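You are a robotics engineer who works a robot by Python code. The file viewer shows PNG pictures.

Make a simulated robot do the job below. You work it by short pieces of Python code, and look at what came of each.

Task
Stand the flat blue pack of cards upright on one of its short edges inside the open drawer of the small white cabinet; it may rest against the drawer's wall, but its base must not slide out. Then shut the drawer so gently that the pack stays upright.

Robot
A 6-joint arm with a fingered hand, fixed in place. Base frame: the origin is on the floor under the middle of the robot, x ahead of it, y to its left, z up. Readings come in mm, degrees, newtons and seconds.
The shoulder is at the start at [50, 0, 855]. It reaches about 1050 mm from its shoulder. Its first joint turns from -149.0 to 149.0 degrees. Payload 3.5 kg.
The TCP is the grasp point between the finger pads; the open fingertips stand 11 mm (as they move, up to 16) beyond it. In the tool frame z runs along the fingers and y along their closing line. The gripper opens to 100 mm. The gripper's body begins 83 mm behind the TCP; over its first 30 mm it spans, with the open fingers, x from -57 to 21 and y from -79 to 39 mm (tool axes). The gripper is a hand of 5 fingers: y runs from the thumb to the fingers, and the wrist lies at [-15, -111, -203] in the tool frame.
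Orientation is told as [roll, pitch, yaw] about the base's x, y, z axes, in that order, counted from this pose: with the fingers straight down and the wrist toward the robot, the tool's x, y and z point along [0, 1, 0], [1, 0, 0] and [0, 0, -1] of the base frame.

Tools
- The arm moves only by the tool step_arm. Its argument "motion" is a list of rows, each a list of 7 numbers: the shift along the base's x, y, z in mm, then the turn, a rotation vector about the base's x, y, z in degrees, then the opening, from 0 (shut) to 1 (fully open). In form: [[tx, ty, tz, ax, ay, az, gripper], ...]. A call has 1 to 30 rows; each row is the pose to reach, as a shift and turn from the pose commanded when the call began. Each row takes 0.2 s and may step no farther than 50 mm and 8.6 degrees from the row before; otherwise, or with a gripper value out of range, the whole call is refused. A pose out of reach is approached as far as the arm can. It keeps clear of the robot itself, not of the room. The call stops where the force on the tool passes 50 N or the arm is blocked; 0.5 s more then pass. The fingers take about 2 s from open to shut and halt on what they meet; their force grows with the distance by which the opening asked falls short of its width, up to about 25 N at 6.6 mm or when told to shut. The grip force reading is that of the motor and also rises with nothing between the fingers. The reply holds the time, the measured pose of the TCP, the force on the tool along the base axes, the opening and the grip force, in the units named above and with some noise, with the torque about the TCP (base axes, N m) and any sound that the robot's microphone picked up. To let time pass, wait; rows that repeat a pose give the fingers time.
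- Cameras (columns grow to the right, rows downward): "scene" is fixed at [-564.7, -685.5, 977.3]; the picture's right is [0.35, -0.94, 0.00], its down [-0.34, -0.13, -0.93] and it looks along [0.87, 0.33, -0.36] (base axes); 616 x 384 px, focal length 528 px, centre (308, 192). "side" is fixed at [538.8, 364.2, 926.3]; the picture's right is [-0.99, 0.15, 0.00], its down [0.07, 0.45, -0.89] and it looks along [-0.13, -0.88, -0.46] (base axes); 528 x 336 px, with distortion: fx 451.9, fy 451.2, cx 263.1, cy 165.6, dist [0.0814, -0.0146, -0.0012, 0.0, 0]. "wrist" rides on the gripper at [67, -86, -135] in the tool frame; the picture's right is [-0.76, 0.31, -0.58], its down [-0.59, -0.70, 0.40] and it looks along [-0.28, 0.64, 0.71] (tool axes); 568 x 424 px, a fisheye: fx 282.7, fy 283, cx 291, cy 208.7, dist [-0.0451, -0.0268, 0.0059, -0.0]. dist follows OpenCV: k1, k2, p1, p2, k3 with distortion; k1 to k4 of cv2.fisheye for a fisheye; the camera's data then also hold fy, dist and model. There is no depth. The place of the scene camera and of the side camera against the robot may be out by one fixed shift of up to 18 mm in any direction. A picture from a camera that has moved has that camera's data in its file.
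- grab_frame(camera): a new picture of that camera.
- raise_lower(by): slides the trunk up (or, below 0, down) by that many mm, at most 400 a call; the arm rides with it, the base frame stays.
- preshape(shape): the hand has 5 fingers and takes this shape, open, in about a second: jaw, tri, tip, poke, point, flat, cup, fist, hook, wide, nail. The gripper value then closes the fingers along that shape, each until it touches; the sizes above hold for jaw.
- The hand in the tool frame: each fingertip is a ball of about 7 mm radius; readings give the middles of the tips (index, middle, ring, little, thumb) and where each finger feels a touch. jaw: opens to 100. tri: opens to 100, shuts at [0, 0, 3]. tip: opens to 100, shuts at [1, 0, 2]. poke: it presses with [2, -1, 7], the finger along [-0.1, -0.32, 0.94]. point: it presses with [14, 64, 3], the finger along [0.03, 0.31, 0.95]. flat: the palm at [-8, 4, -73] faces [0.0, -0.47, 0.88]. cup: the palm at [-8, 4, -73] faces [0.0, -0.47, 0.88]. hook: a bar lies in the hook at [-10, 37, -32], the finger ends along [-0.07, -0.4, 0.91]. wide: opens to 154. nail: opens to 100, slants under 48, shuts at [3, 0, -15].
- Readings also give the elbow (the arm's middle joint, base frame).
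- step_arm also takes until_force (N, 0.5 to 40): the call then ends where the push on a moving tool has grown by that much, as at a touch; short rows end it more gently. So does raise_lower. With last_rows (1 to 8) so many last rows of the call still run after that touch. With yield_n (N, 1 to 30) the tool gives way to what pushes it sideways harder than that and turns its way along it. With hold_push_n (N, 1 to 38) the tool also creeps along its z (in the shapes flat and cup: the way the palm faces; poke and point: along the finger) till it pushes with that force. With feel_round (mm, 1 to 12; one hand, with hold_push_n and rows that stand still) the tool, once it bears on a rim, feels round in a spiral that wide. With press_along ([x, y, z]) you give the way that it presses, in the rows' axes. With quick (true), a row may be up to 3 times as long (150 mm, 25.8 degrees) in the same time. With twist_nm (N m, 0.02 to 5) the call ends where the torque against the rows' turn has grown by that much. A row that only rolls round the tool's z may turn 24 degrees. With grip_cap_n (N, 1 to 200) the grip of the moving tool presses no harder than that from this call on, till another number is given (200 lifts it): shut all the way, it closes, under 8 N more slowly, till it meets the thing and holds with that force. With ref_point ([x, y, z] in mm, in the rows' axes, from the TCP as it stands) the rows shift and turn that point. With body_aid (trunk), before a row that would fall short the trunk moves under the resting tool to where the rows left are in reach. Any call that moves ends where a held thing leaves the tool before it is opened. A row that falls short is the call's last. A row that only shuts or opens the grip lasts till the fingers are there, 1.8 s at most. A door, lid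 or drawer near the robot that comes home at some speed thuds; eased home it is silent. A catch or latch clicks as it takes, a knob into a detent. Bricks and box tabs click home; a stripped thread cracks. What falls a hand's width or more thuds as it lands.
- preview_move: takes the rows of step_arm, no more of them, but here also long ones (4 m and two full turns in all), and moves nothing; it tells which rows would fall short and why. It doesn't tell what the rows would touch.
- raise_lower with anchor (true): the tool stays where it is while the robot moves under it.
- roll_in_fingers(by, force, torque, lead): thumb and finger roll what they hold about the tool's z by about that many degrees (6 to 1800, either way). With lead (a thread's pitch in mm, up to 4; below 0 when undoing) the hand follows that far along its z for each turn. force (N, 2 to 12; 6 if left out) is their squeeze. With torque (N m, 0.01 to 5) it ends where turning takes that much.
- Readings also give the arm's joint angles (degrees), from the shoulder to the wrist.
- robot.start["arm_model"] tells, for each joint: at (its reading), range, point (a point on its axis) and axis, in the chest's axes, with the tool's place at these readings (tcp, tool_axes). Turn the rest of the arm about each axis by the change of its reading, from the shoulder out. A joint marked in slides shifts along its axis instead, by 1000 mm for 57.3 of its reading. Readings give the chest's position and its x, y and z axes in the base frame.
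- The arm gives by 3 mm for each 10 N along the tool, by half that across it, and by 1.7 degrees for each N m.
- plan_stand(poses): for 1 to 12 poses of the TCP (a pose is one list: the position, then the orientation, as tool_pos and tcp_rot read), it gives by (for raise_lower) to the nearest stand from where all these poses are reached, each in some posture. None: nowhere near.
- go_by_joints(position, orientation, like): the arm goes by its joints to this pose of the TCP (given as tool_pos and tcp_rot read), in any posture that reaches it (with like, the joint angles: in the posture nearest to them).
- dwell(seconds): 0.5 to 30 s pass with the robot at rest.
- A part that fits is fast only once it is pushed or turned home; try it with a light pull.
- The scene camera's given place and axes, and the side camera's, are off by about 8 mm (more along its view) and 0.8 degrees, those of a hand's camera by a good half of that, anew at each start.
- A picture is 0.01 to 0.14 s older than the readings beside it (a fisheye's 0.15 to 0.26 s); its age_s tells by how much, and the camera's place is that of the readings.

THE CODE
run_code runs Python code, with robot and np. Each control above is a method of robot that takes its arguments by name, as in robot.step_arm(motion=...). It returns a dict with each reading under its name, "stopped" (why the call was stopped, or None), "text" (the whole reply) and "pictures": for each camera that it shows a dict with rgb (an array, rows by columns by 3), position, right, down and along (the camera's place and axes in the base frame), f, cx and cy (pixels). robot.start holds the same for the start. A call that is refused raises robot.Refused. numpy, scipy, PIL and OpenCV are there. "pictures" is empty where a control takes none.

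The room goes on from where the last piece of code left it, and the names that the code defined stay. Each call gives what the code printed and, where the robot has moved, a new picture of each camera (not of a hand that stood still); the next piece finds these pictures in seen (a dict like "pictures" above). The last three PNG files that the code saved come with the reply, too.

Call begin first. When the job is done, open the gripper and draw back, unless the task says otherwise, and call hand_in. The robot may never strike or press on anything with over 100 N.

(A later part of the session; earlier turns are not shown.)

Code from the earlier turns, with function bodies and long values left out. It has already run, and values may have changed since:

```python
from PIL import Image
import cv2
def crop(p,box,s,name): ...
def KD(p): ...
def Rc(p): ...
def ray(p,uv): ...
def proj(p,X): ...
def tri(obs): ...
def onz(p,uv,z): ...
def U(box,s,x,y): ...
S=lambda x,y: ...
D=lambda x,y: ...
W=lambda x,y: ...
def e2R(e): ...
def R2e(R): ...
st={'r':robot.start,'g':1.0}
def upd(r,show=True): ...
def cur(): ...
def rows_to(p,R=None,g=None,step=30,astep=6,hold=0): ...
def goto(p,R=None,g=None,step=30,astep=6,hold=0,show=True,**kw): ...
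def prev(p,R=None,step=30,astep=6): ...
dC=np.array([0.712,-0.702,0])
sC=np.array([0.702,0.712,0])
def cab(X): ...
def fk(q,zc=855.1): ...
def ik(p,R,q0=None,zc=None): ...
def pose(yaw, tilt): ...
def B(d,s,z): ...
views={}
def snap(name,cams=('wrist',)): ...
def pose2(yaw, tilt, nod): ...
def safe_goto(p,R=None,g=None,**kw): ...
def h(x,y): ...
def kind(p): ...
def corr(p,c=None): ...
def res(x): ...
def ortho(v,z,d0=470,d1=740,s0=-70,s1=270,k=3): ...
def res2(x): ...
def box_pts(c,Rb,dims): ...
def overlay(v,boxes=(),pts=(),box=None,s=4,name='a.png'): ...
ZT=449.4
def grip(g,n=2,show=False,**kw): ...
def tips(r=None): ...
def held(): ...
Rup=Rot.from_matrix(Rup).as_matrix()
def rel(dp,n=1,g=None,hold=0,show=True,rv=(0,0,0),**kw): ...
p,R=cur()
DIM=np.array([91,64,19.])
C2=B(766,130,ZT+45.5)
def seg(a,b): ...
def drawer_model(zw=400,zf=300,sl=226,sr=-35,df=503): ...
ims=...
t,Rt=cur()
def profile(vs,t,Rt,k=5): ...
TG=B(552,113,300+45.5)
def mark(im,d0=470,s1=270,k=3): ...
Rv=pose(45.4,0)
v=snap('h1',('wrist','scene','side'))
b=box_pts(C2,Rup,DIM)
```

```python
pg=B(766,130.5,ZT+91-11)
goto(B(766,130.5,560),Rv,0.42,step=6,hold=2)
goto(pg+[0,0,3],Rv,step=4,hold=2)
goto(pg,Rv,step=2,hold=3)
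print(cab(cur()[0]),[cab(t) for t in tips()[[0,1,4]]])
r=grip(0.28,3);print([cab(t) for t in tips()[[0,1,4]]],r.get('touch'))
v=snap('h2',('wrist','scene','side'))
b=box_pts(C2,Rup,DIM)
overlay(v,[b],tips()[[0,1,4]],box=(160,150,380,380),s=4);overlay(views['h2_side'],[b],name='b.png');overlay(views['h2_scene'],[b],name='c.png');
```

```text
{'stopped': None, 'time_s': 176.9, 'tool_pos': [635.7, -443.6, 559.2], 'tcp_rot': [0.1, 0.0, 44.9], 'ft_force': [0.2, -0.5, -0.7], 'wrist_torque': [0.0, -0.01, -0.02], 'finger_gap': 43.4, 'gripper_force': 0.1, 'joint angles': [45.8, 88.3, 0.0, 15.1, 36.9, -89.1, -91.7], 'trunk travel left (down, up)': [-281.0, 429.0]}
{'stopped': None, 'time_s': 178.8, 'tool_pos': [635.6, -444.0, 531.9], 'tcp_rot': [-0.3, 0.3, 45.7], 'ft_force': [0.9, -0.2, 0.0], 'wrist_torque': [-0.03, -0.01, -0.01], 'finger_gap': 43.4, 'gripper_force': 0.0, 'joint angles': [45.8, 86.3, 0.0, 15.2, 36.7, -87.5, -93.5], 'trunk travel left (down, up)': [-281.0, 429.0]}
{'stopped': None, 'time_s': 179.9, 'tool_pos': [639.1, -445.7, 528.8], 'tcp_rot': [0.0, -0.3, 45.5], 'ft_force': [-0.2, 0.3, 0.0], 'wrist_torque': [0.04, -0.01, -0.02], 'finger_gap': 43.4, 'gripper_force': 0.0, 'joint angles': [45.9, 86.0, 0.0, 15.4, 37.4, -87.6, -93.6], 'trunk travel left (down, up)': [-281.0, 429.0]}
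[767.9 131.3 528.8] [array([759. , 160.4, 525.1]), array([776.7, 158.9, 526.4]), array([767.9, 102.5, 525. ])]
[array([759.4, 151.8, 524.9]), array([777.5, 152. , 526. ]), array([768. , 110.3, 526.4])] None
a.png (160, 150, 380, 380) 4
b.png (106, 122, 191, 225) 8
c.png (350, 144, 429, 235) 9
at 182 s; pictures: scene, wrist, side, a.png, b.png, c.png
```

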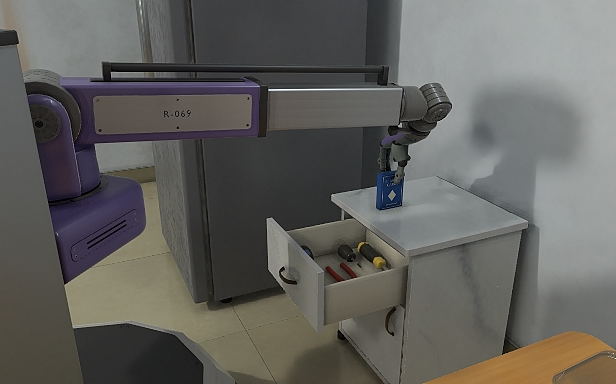

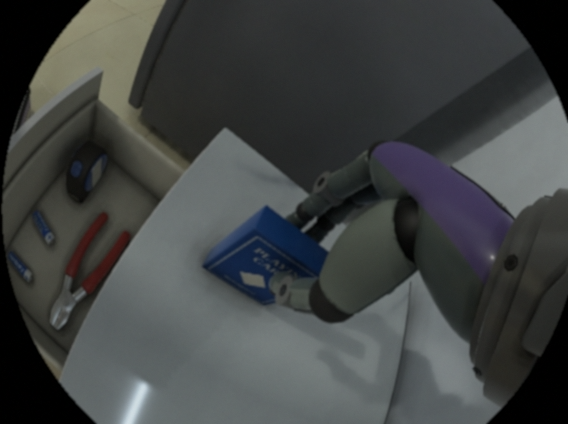

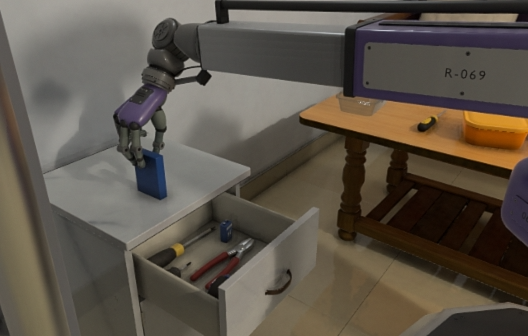

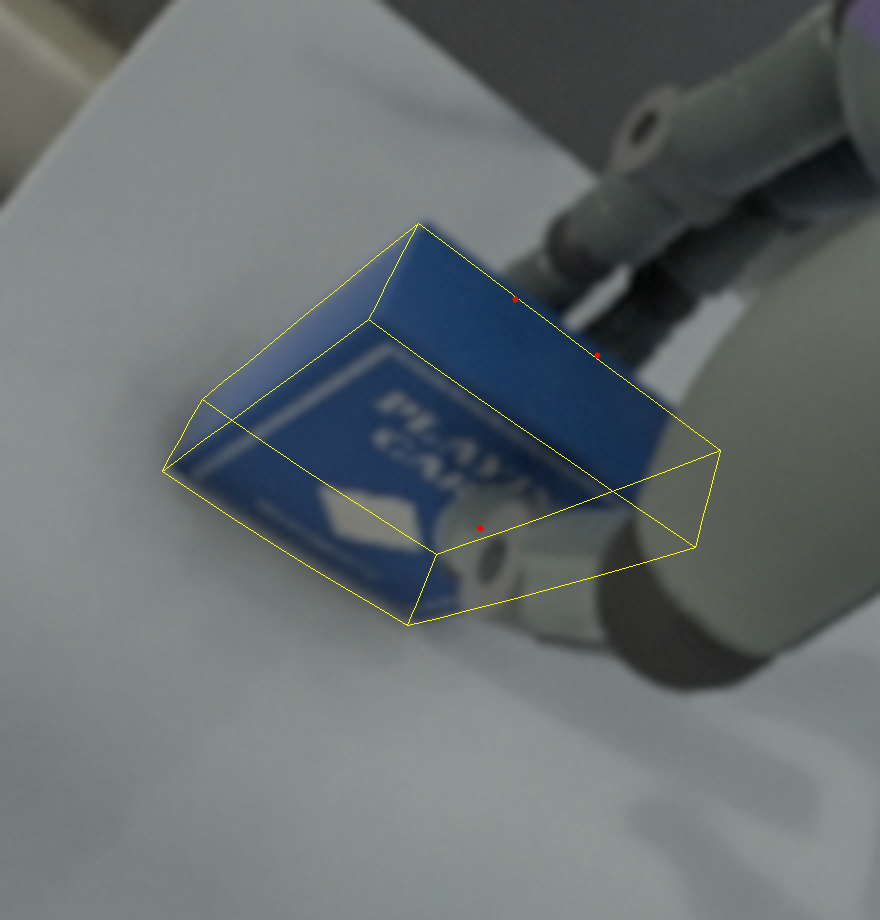

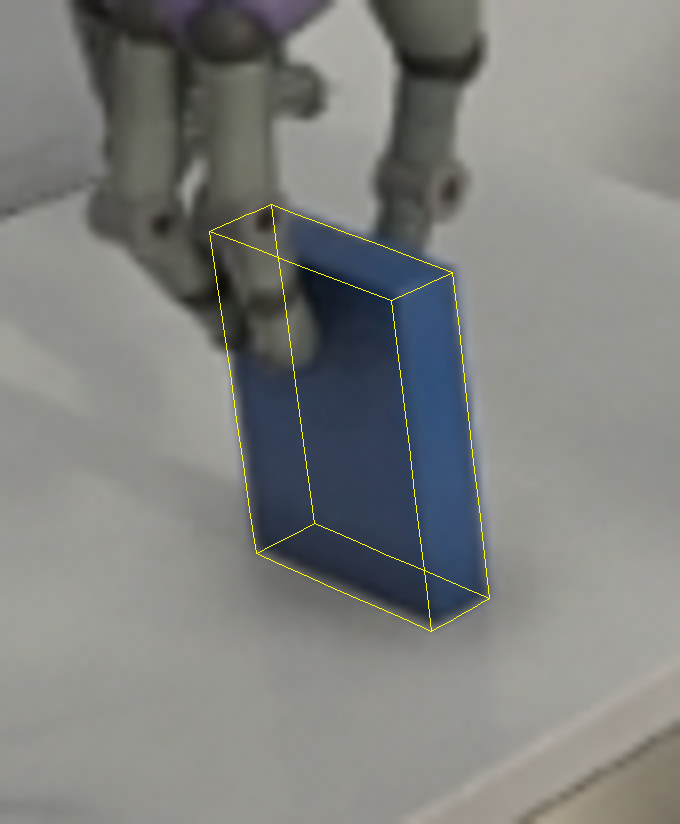

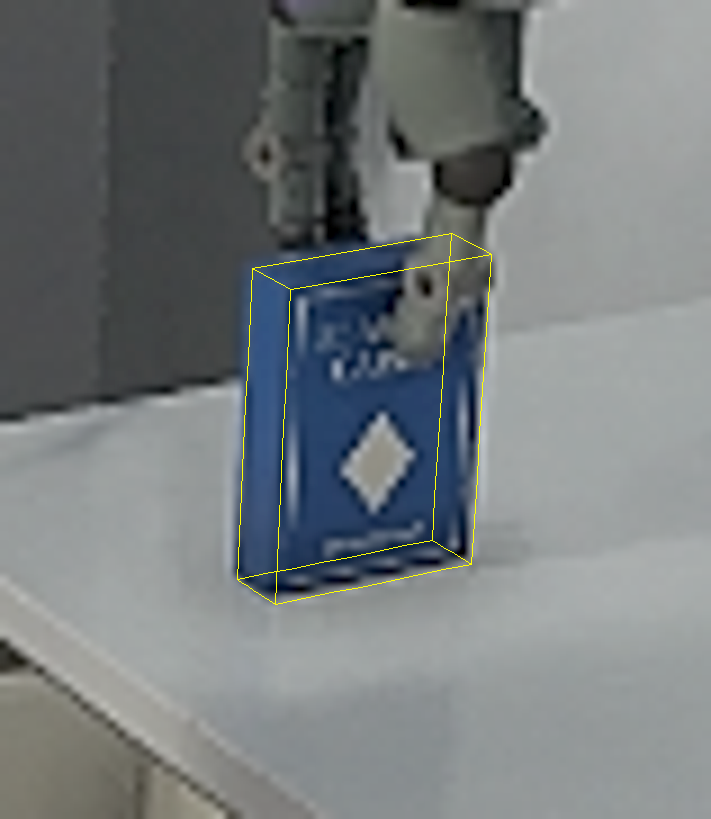

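```python
r=grip(0.0,3,True,grip_cap_n=7.5);print(r['fingertips'],r.get('touch'),r.get('mean force'))
p,R=cur()
HOLD=(R.T@(C2+0.7*sC+0.5*dC-p),R.T@Rup)
v=snap('h3',('wrist','scene','side'))
r=rel([0,0,30],8,hold=4);print(r.get('touch'),r.get('mean force'))
v=snap('h4',('wrist','scene','side'))
b=box_pts(*held(),DIM)
overlay(v,[b],tips()[[0,1,4]],box=(160,150,380,380),s=4);overlay(views['h4_side'],[b],name='b.png');overlay(views['h4_scene'],[b],name='c.png');
```

```text
{'stopped': None, 'time_s': 183.6, 'tool_pos': [639.1, -445.6, 529.1], 'tcp_rot': [0.1, -0.5, 45.6], 'ft_force': [-0.8, -0.1, 0.7], 'wrist_torque': [0.0, 0.0, 0.03], 'finger_gap': 14.8, 'gripper_force': 8.0, 'joint angles': [45.9, 86.0, 0.0, 15.4, 37.4, -87.6, -93.6], 'trunk travel left (down, up)': [-281.0, 429.0]}
[[8.6, 15.7, 3.4], [-9.1, 14.5, 3.6], [-22.7, -18.5, -44.4], [-31.8, -15.9, -53.2], [-1.1, -13.1, 3.0]] [[7.7, 9.6, 4.2], [-9.2, 10.0, 3.8], None, None, [0.4, -8.3, 3.0]] [0.04, -0.18, 0.29]
{'stopped': None, 'time_s': 186.6, 'tool_pos': [638.8, -445.6, 560.0], 'tcp_rot': [0.1, -0.2, 45.7], 'ft_force': [-0.1, 0.6, -1.5], 'wrist_torque': [0.0, 0.06, 0.0], 'finger_gap': 14.3, 'gripper_force': 7.4, 'joint angles': [45.9, 88.3, 0.0, 15.3, 37.3, -89.4, -92.2], 'trunk travel left (down, up)': [-281.0, 429.0]}
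[[7.4, 9.4, 3.6], [-9.6, 9.6, 3.2], None, None, [-0.2, -9.4, 3.1]] [-0.14, 0.02, -0.69]
a.png (160, 150, 380, 380) 4
b.png (104, 107, 190, 211) 8
c.png (351, 132, 429, 223) 9
at 187 s; pictures: scene, wrist, side, a.png, b.png, c.png
```

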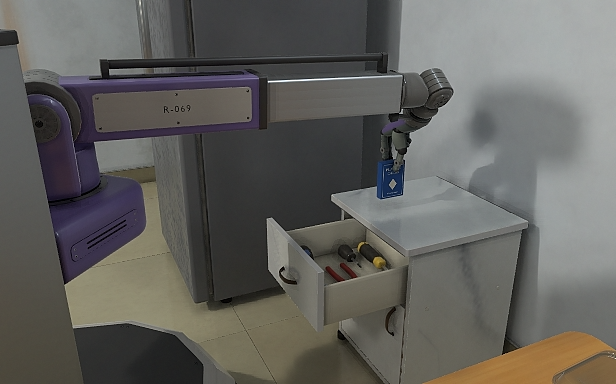

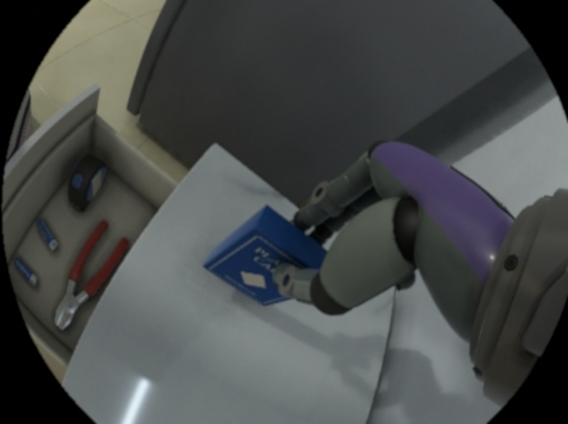

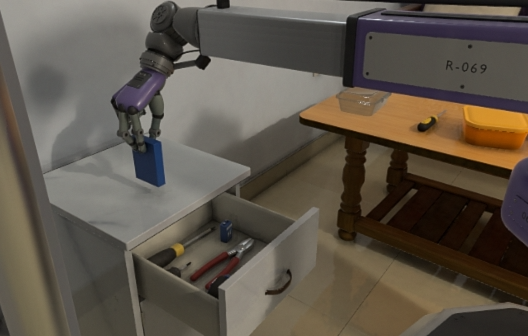

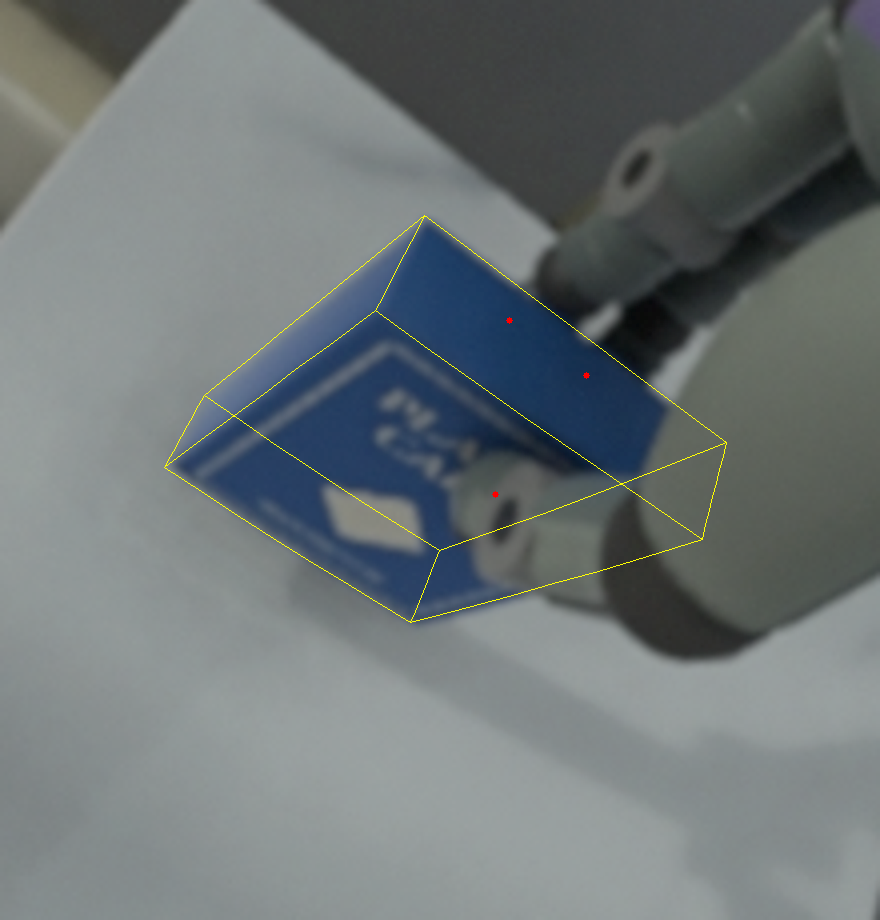

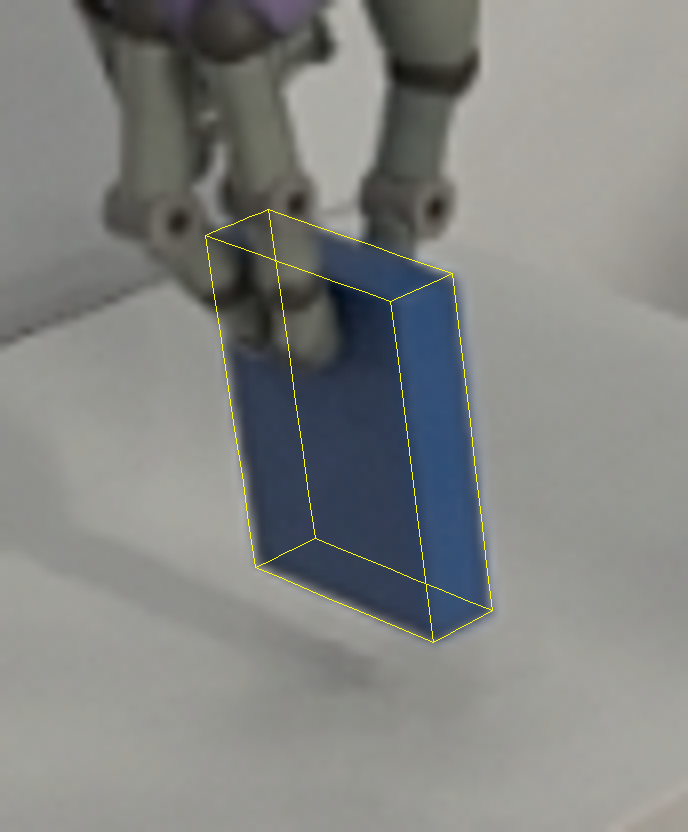

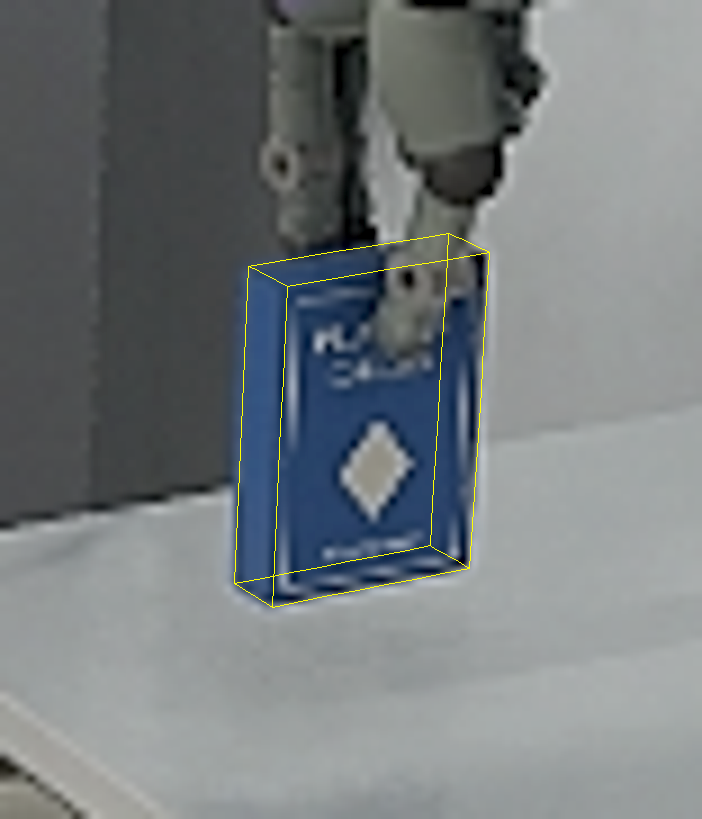

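```python
TG=B(552,113.5,300+45.5)
Rp=Rup@HOLD[1].T; pp=TG-Rp@HOLD[0]; print(cab(pp),R2e(Rp))
safe_goto(np.r_[pp[:2],560],Rp,step=10,hold=1)
safe_goto(pp+[0,0,72],Rp,step=8,hold=2,until_force=5)
v=snap('i0',('wrist','scene','side'));print(cab(held()[0]),st['r'].get('touch'))
b=box_pts(*held(),DIM);bt=box_pts(TG,Rup,DIM)
overlay(v,[b,bt],box=(120,150,380,380),s=4);overlay(views['i0_side'],[b,bt],box=(150,120,330,330),s=4,name='b.png');overlay(views['i0_scene'],[b,bt],box=(250,130,420,340),s=4,name='c.png');
```

```text
[553.4 114.2 379.7] [ 0.1 -0.5 45.6]
{'stopped': None, 'time_s': 192.0, 'tool_pos': [472.4, -308.3, 559.5], 'tcp_rot': [-0.1, -0.4, 45.5], 'ft_force': [0.6, 0.8, -1.7], 'wrist_torque': [0.03, -0.03, -0.04], 'finger_gap': 14.9, 'gripper_force': 7.8, 'joint angles': [48.3, 87.5, 0.0, 3.1, 37.3, -90.3, -94.6], 'trunk travel left (down, up)': [-281.0, 429.0]}
{'stopped': None, 'time_s': 196.9, 'tool_pos': [474.4, -304.9, 453.0], 'tcp_rot': [0.5, -0.5, 45.5], 'ft_force': [0.1, -0.2, -0.7], 'wrist_torque': [0.0, -0.02, -0.01], 'finger_gap': 14.9, 'gripper_force': 7.3, 'joint angles': [48.0, 76.2, 0.0, 4.0, 37.9, -81.6, -101.0], 'trunk travel left (down, up)': [-281.0, 429.0]}
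[550.  115.2 418.8] [[7.3, 9.7, 4.3], [-8.9, 9.3, 3.0], None, None, [-0.8, -10.3, 2.9]]
a.png (120, 150, 380, 380) 4
b.png (150, 120, 330, 330) 4
c.png (250, 130, 420, 340) 4
at 197 s; pictures: scene, wrist, side, a.png, b.png, c.png
```

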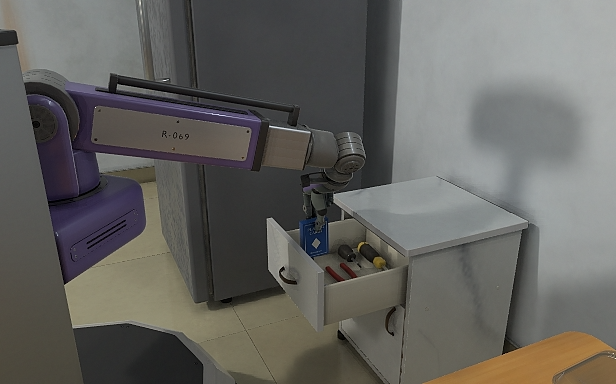

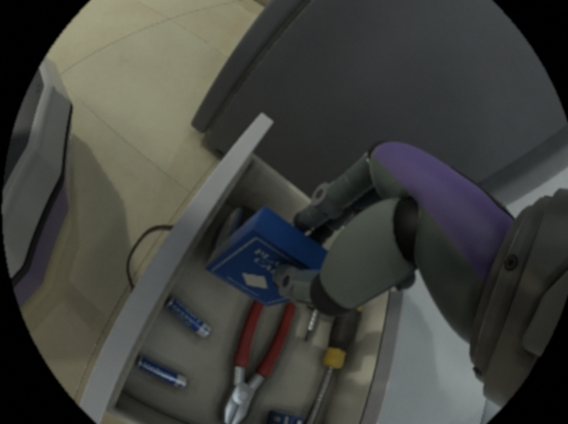

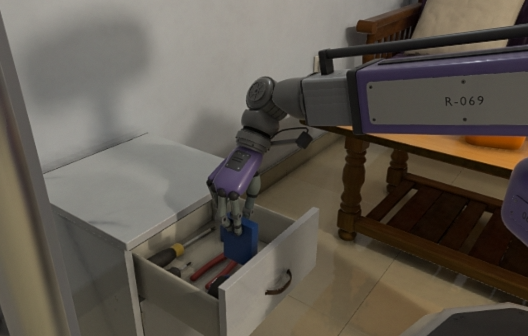

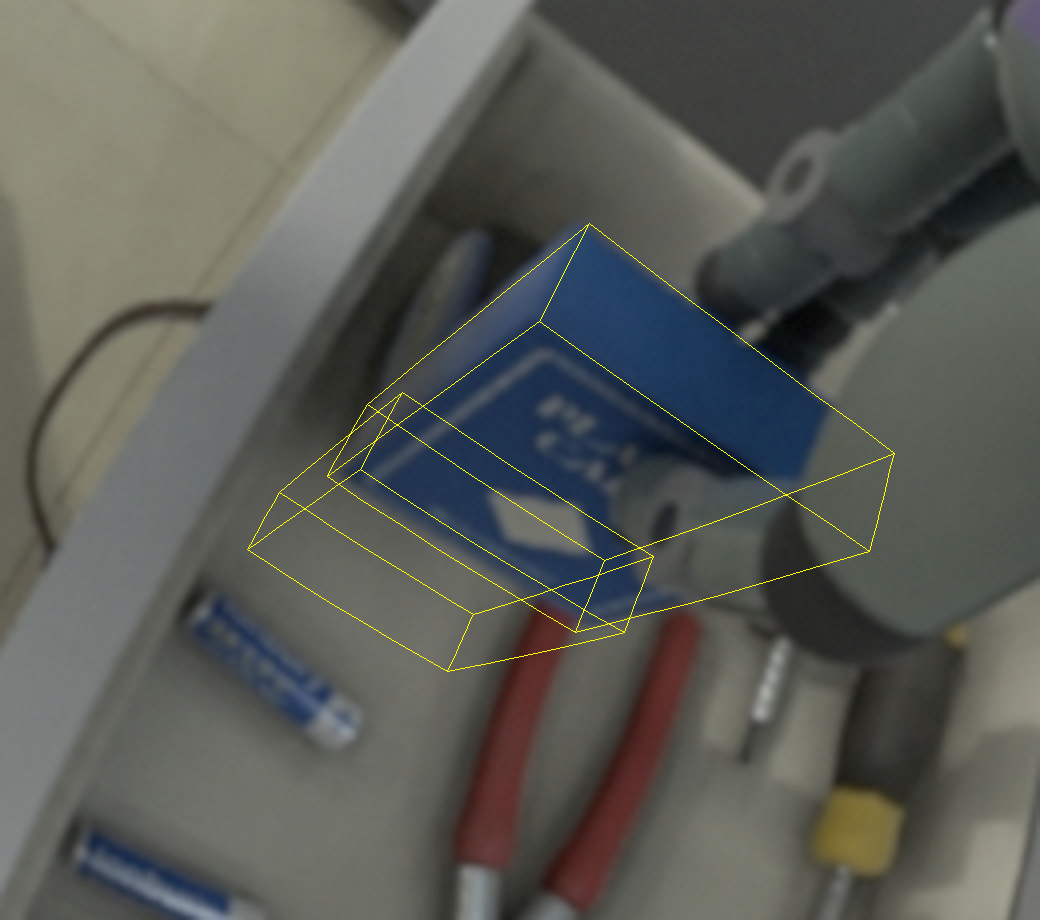

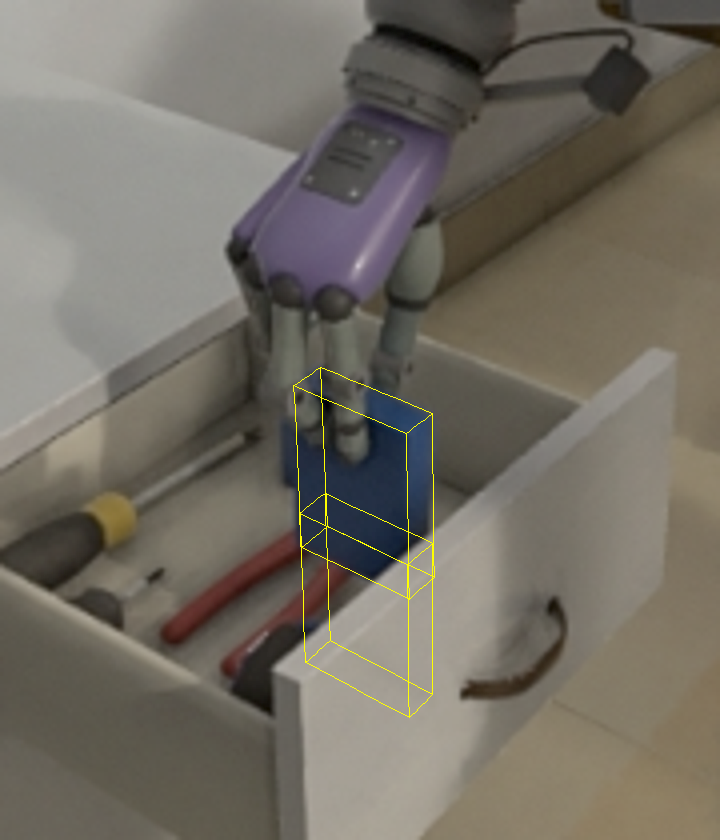

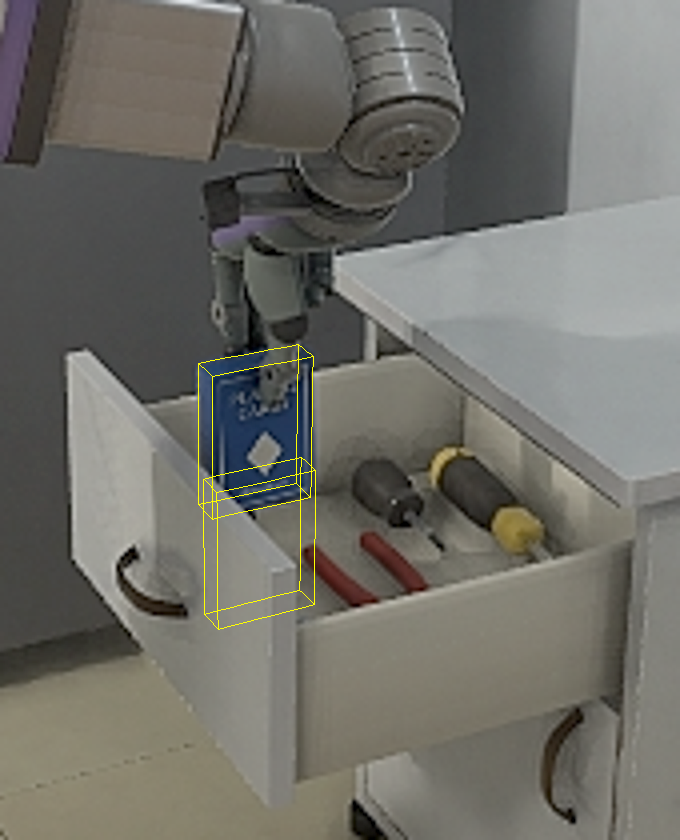

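```python
goto(pp+[0,0,14],Rp,step=4,hold=2,until_force=3.5)
r=upd(robot.dwell(seconds=1));print(r.get('mean force'),cab(held()[0]))
v=snap('i1',('wrist',))
b=box_pts(*held(),DIM)
overlay(v,[b,bt],box=(120,150,380,380),s=4)
```

```text
{'stopped': None, 'time_s': 201.2, 'tool_pos': [475.0, -307.8, 393.2], 'tcp_rot': [-0.1, -0.7, 45.5], 'ft_force': [0.0, 0.2, -0.3], 'wrist_torque': [0.02, -0.02, 0.04], 'finger_gap': 14.1, 'gripper_force': 7.4, 'joint angles': [48.3, 70.4, 0.0, 5.0, 39.0, -76.8, -105.4], 'trunk travel left (down, up)': [-281.0, 429.0]}
{'stopped': None, 'time_s': 202.2, 'tool_pos': [474.9, -307.8, 393.2], 'tcp_rot': [-0.1, -0.7, 45.5], 'ft_force': [1.2, -0.3, -1.6], 'wrist_torque': [-0.02, -0.04, 0.0], 'finger_gap': 14.0, 'gripper_force': 7.9, 'joint angles': [48.3, 70.4, 0.0, 5.0, 39.0, -76.8, -105.3], 'trunk travel left (down, up)': [-281.0, 429.0]}
[0.15, 0.04, -1.12] [552.8 113.6 359. ]
a.png (120, 150, 380, 380) 4
at 203 s; pictures: scene, wrist, side, a.png
```

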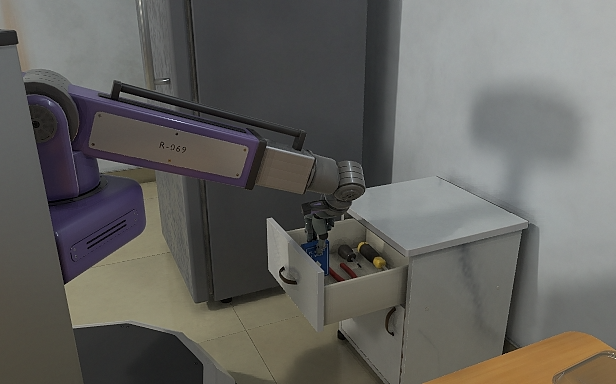

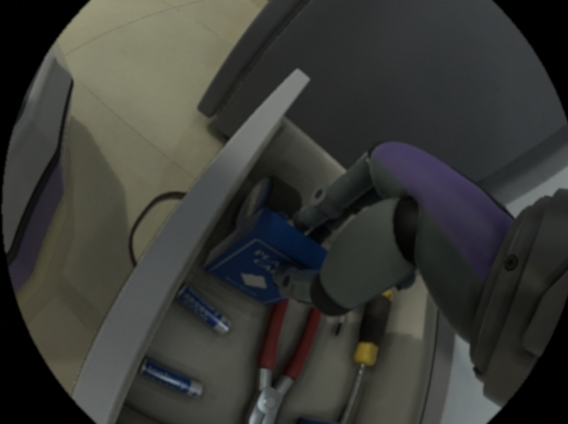

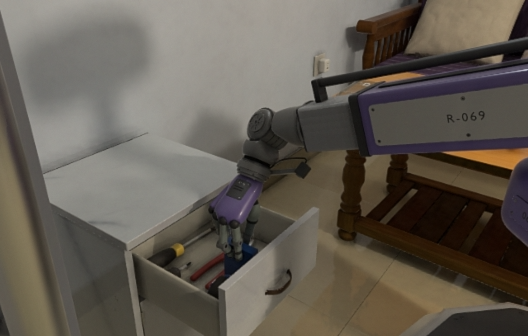

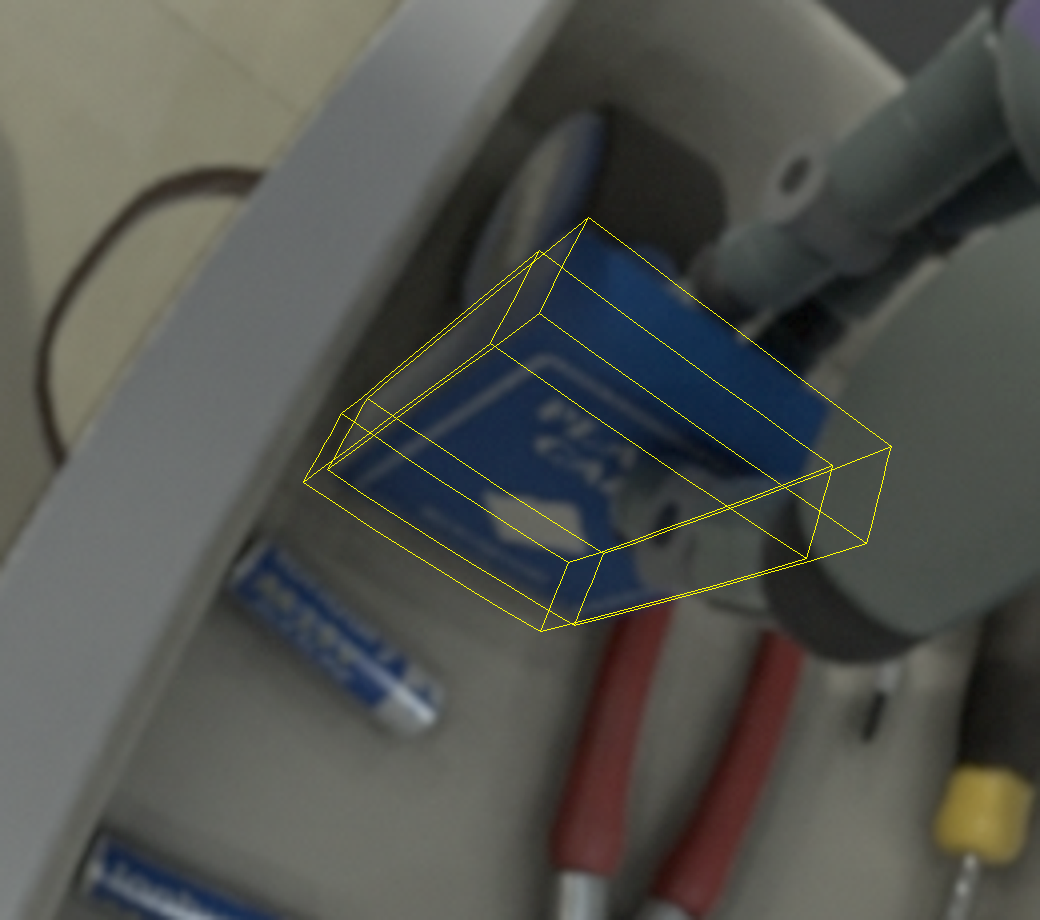

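```python
r=rel([0,0,-20],20,until_force=2.5)
r=upd(robot.dwell(seconds=1));print(r.get('mean force'),cab(held()[0]),r.get('touch'))
v=snap('i2',('wrist','side','scene'))
b=box_pts(*held(),DIM)
overlay(v,[b],box=(120,150,380,380),s=4);overlay(views['i2_side'],[b],box=(170,170,310,320),s=6,name='b.png');overlay(views['i2_scene'],[b],box=(250,190,400,330),s=6,name='c.png');
```

```text
{'stopped': "stopped in row 17: the force on the tool changed by as much as was asked; the commanded pose now lies on the row's line, as far along as the tool got", 'time_s': 206.5, 'tool_pos': [475.1, -307.5, 379.0], 'tcp_rot': [-0.1, -0.7, 45.5], 'ft_force': [-0.3, 0.9, -0.7], 'wrist_torque': [-0.05, -0.03, 0.02], 'finger_gap': 13.5, 'gripper_force': 7.9, 'joint angles': [48.4, 69.0, 0.0, 5.3, 39.2, -75.8, -106.3], 'trunk travel left (down, up)': [-281.0, 429.0]}
{'stopped': None, 'time_s': 207.5, 'tool_pos': [475.1, -307.5, 378.9], 'tcp_rot': [-0.1, -0.7, 45.5], 'ft_force': [0.2, -1.0, -0.3], 'wrist_torque': [0.0, -0.01, 0.0], 'finger_gap': 13.8, 'gripper_force': 7.2, 'joint angles': [48.4, 69.0, 0.0, 5.3, 39.2, -75.8, -106.3], 'trunk travel left (down, up)': [-281.0, 429.0]}
[0.1, -0.08, -0.45] [552.7 114.  344.7] [[7.8, 9.2, 4.2], [-8.0, 8.7, 4.1], None, None, [-0.1, -10.0, 3.3]]
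a.png (120, 150, 380, 380) 4
b.png (170, 170, 310, 320) 6
c.png (250, 190, 400, 330) 6
at 208 s; pictures: scene, wrist, side, a.png, b.png, c.png
```

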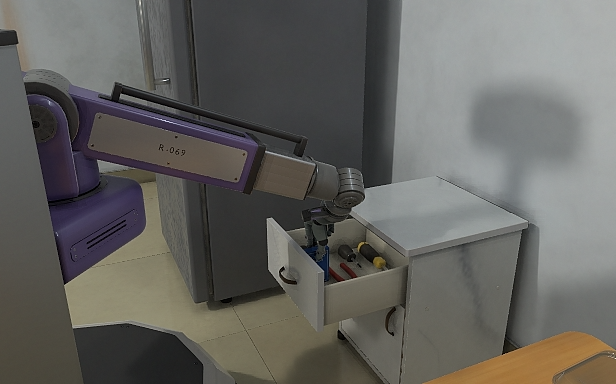

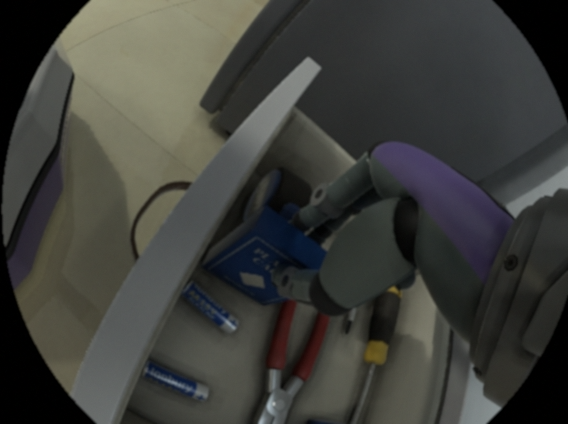

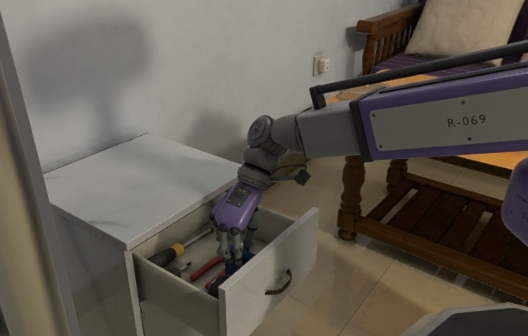

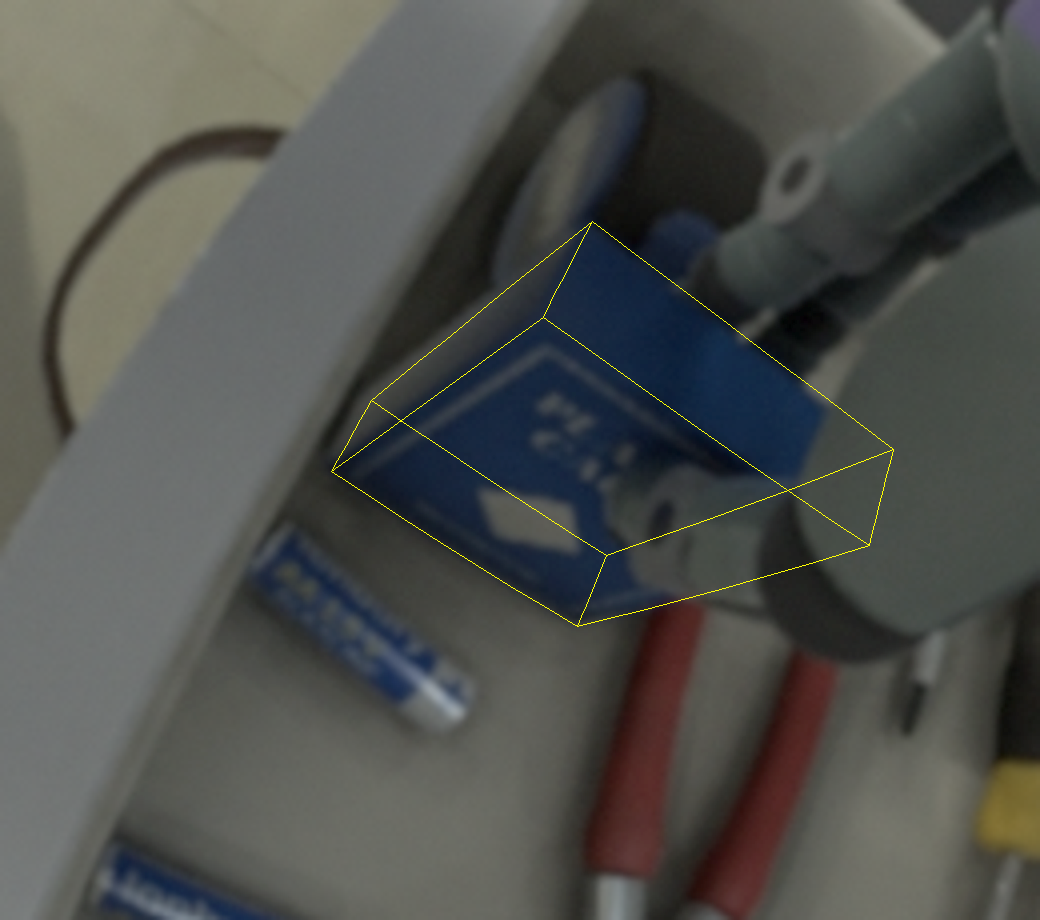

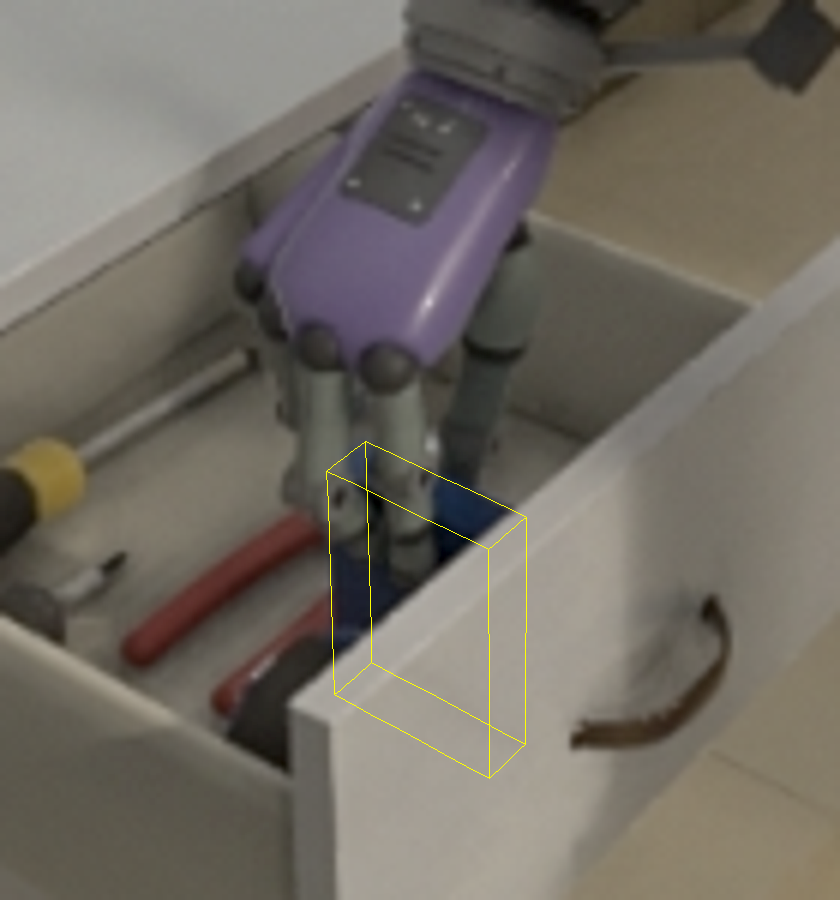

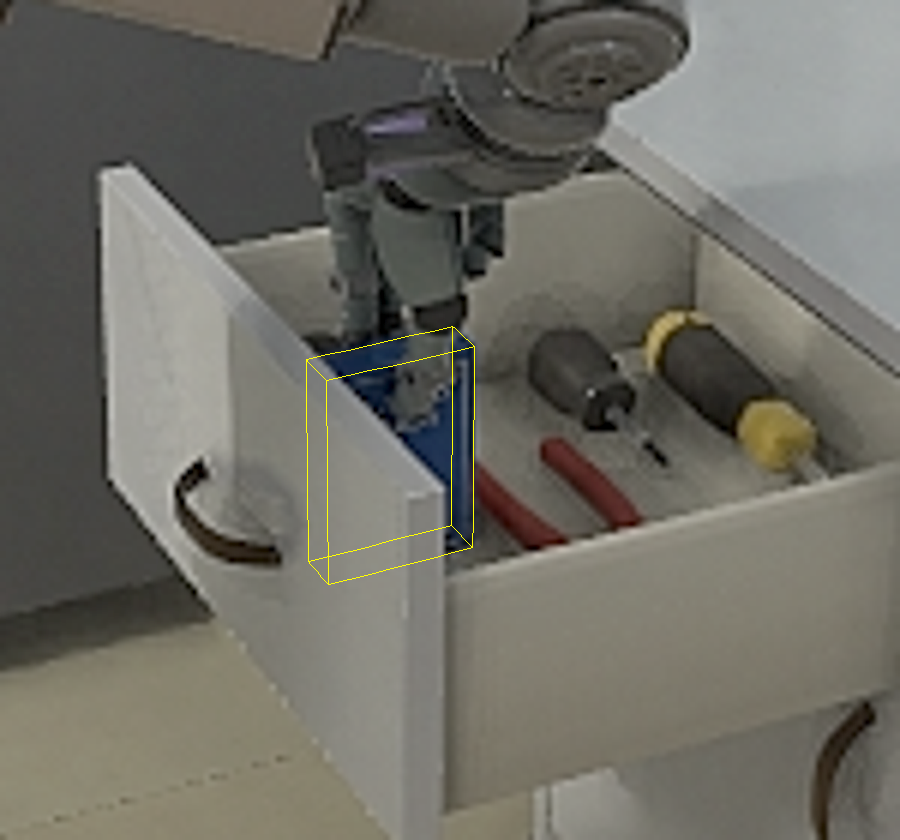

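```python
r=rel([0,0,-0.8],1,hold=4);print(r.get('mean force'))
r=grip(0.23,3,True);print(r.get('touch'),r['fingertips'])
r=grip(0.36,3,True);print(r.get('touch'),r['fingertips'],r.get('mean force'))
v=snap('i3',('wrist','side','scene'))
C3=B(551,114,299+45.5);b=box_pts(C3,Rup,DIM)
overlay(v,[b],box=(120,150,380,380),s=4);overlay(views['i3_scene'],[b],box=(250,190,400,330),s=6,name='c.png');
```

```text
{'stopped': None, 'time_s': 209.1, 'tool_pos': [475.2, -307.5, 378.7], 'tcp_rot': [-0.1, -0.7, 45.5], 'ft_force': [-0.1, 0.1, 0.1], 'wrist_torque': [0.01, 0.02, 0.02], 'finger_gap': 13.8, 'gripper_force': 7.5, 'joint angles': [48.4, 69.0, 0.0, 5.3, 39.2, -75.7, -106.3], 'trunk travel left (down, up)': [-281.0, 429.0]}
[-0.12, 0.41, 0.92]
{'stopped': None, 'time_s': 211.0, 'tool_pos': [475.5, -307.1, 378.2], 'tcp_rot': [-0.1, -0.7, 45.5], 'ft_force': [-0.5, -0.7, 0.1], 'wrist_torque': [0.02, 0.0, -0.02], 'finger_gap': 21.4, 'gripper_force': 0.1, 'joint angles': [48.4, 69.0, 0.0, 5.4, 39.2, -75.7, -106.3], 'trunk travel left (down, up)': [-281.0, 429.0]}
None [[9.4, 18.8, 4.3], [-7.9, 17.6, 3.7], [-22.7, -17.3, -41.2], [-33.3, -15.5, -50.5], [-0.3, -19.1, 2.9]]
{'stopped': None, 'time_s': 212.4, 'tool_pos': [475.5, -307.1, 378.2], 'tcp_rot': [-0.1, -0.7, 45.5], 'ft_force': [-0.2, 0.5, -0.9], 'wrist_torque': [0.01, 0.03, -0.01], 'finger_gap': 32.6, 'gripper_force': 0.0, 'joint angles': [48.4, 69.0, 0.0, 5.4, 39.2, -75.7, -106.3], 'trunk travel left (down, up)': [-281.0, 429.0]}
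None [[8.8, 25.0, 4.7], [-8.1, 24.7, 3.5], [-22.7, -17.3, -41.2], [-33.6, -15.6, -49.1], [-0.1, -26.8, 3.0]] [0.03, 0.1, -0.04]
a.png (120, 150, 380, 380) 4
c.png (250, 190, 400, 330) 6
at 213 s; pictures: scene, wrist, side, a.png, c.png
```

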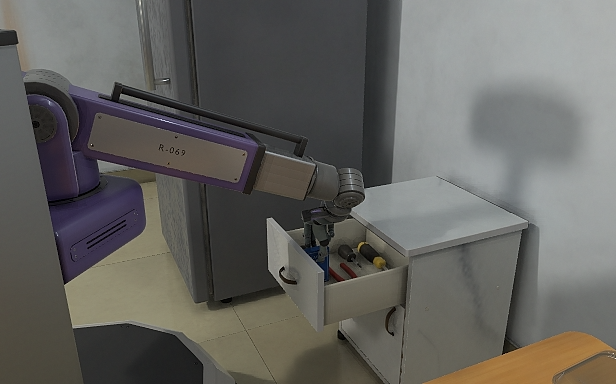

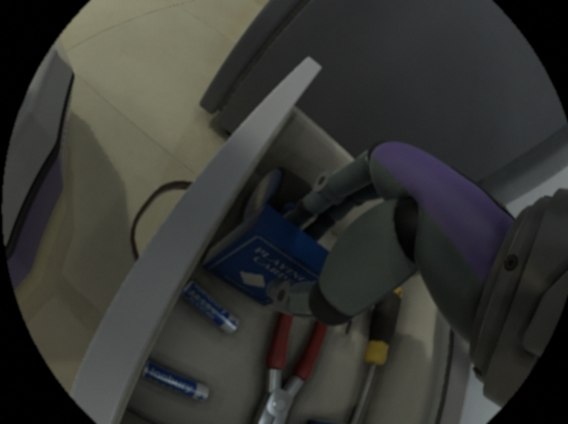

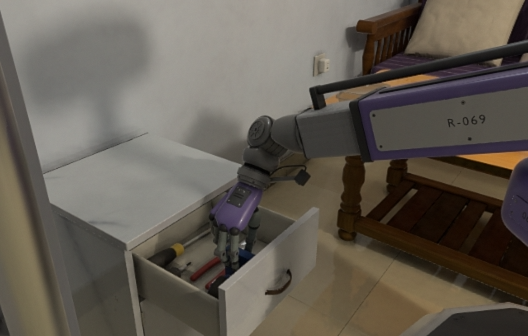

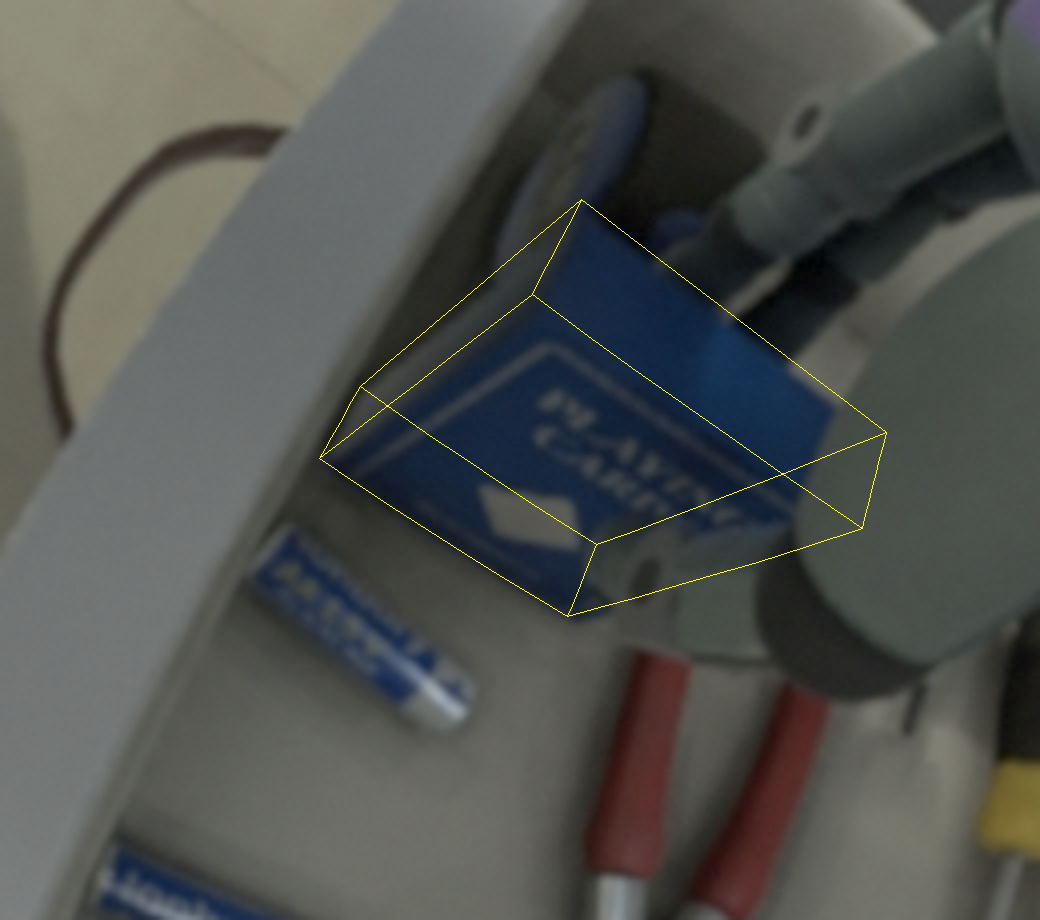

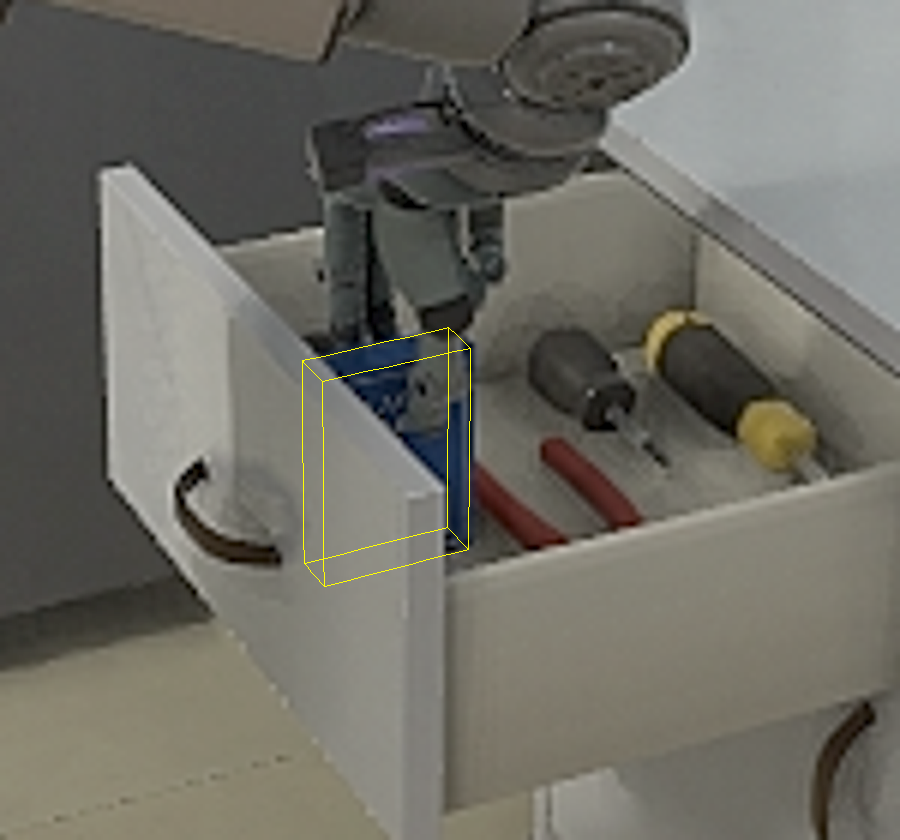

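```python
grip(0.42,2)
rel([0,0,35],10)
rel([0,0,100],10,hold=1)
v=snap('i4',('wrist','side','scene'))
C3=B(552,113,299+45.5);b=box_pts(C3,Rup,DIM)
overlay(v,[b],box=(120,170,340,400),s=4);overlay(views['i4_side'],[b],box=(170,170,310,320),s=6,name='b.png');overlay(views['i4_scene'],[b],box=(250,190,400,330),s=6,name='c.png');
```

```text
{'stopped': None, 'time_s': 216.3, 'tool_pos': [477.0, -308.7, 413.5], 'tcp_rot': [-0.1, -0.7, 45.5], 'ft_force': [-0.2, 0.3, -0.3], 'wrist_torque': [0.03, -0.02, -0.02], 'finger_gap': 38.6, 'gripper_force': 0.0, 'joint angles': [48.4, 72.3, 0.0, 4.7, 38.7, -78.3, -104.1], 'trunk travel left (down, up)': [-281.0, 429.0]}
{'stopped': None, 'time_s': 218.9, 'tool_pos': [474.3, -307.6, 512.0], 'tcp_rot': [-0.1, -0.7, 45.5], 'ft_force': [0.3, -0.8, 0.0], 'wrist_torque': [0.03, 0.0, -0.01], 'finger_gap': 38.6, 'gripper_force': 0.1, 'joint angles': [48.3, 82.4, 0.0, 3.4, 37.8, -86.3, -97.8], 'trunk travel left (down, up)': [-281.0, 429.0]}
a.png (120, 170, 340, 400) 4
b.png (170, 170, 310, 320) 6
c.png (250, 190, 400, 330) 6
at 219 s; pictures: scene, wrist, side, a.png, b.png, c.png
```

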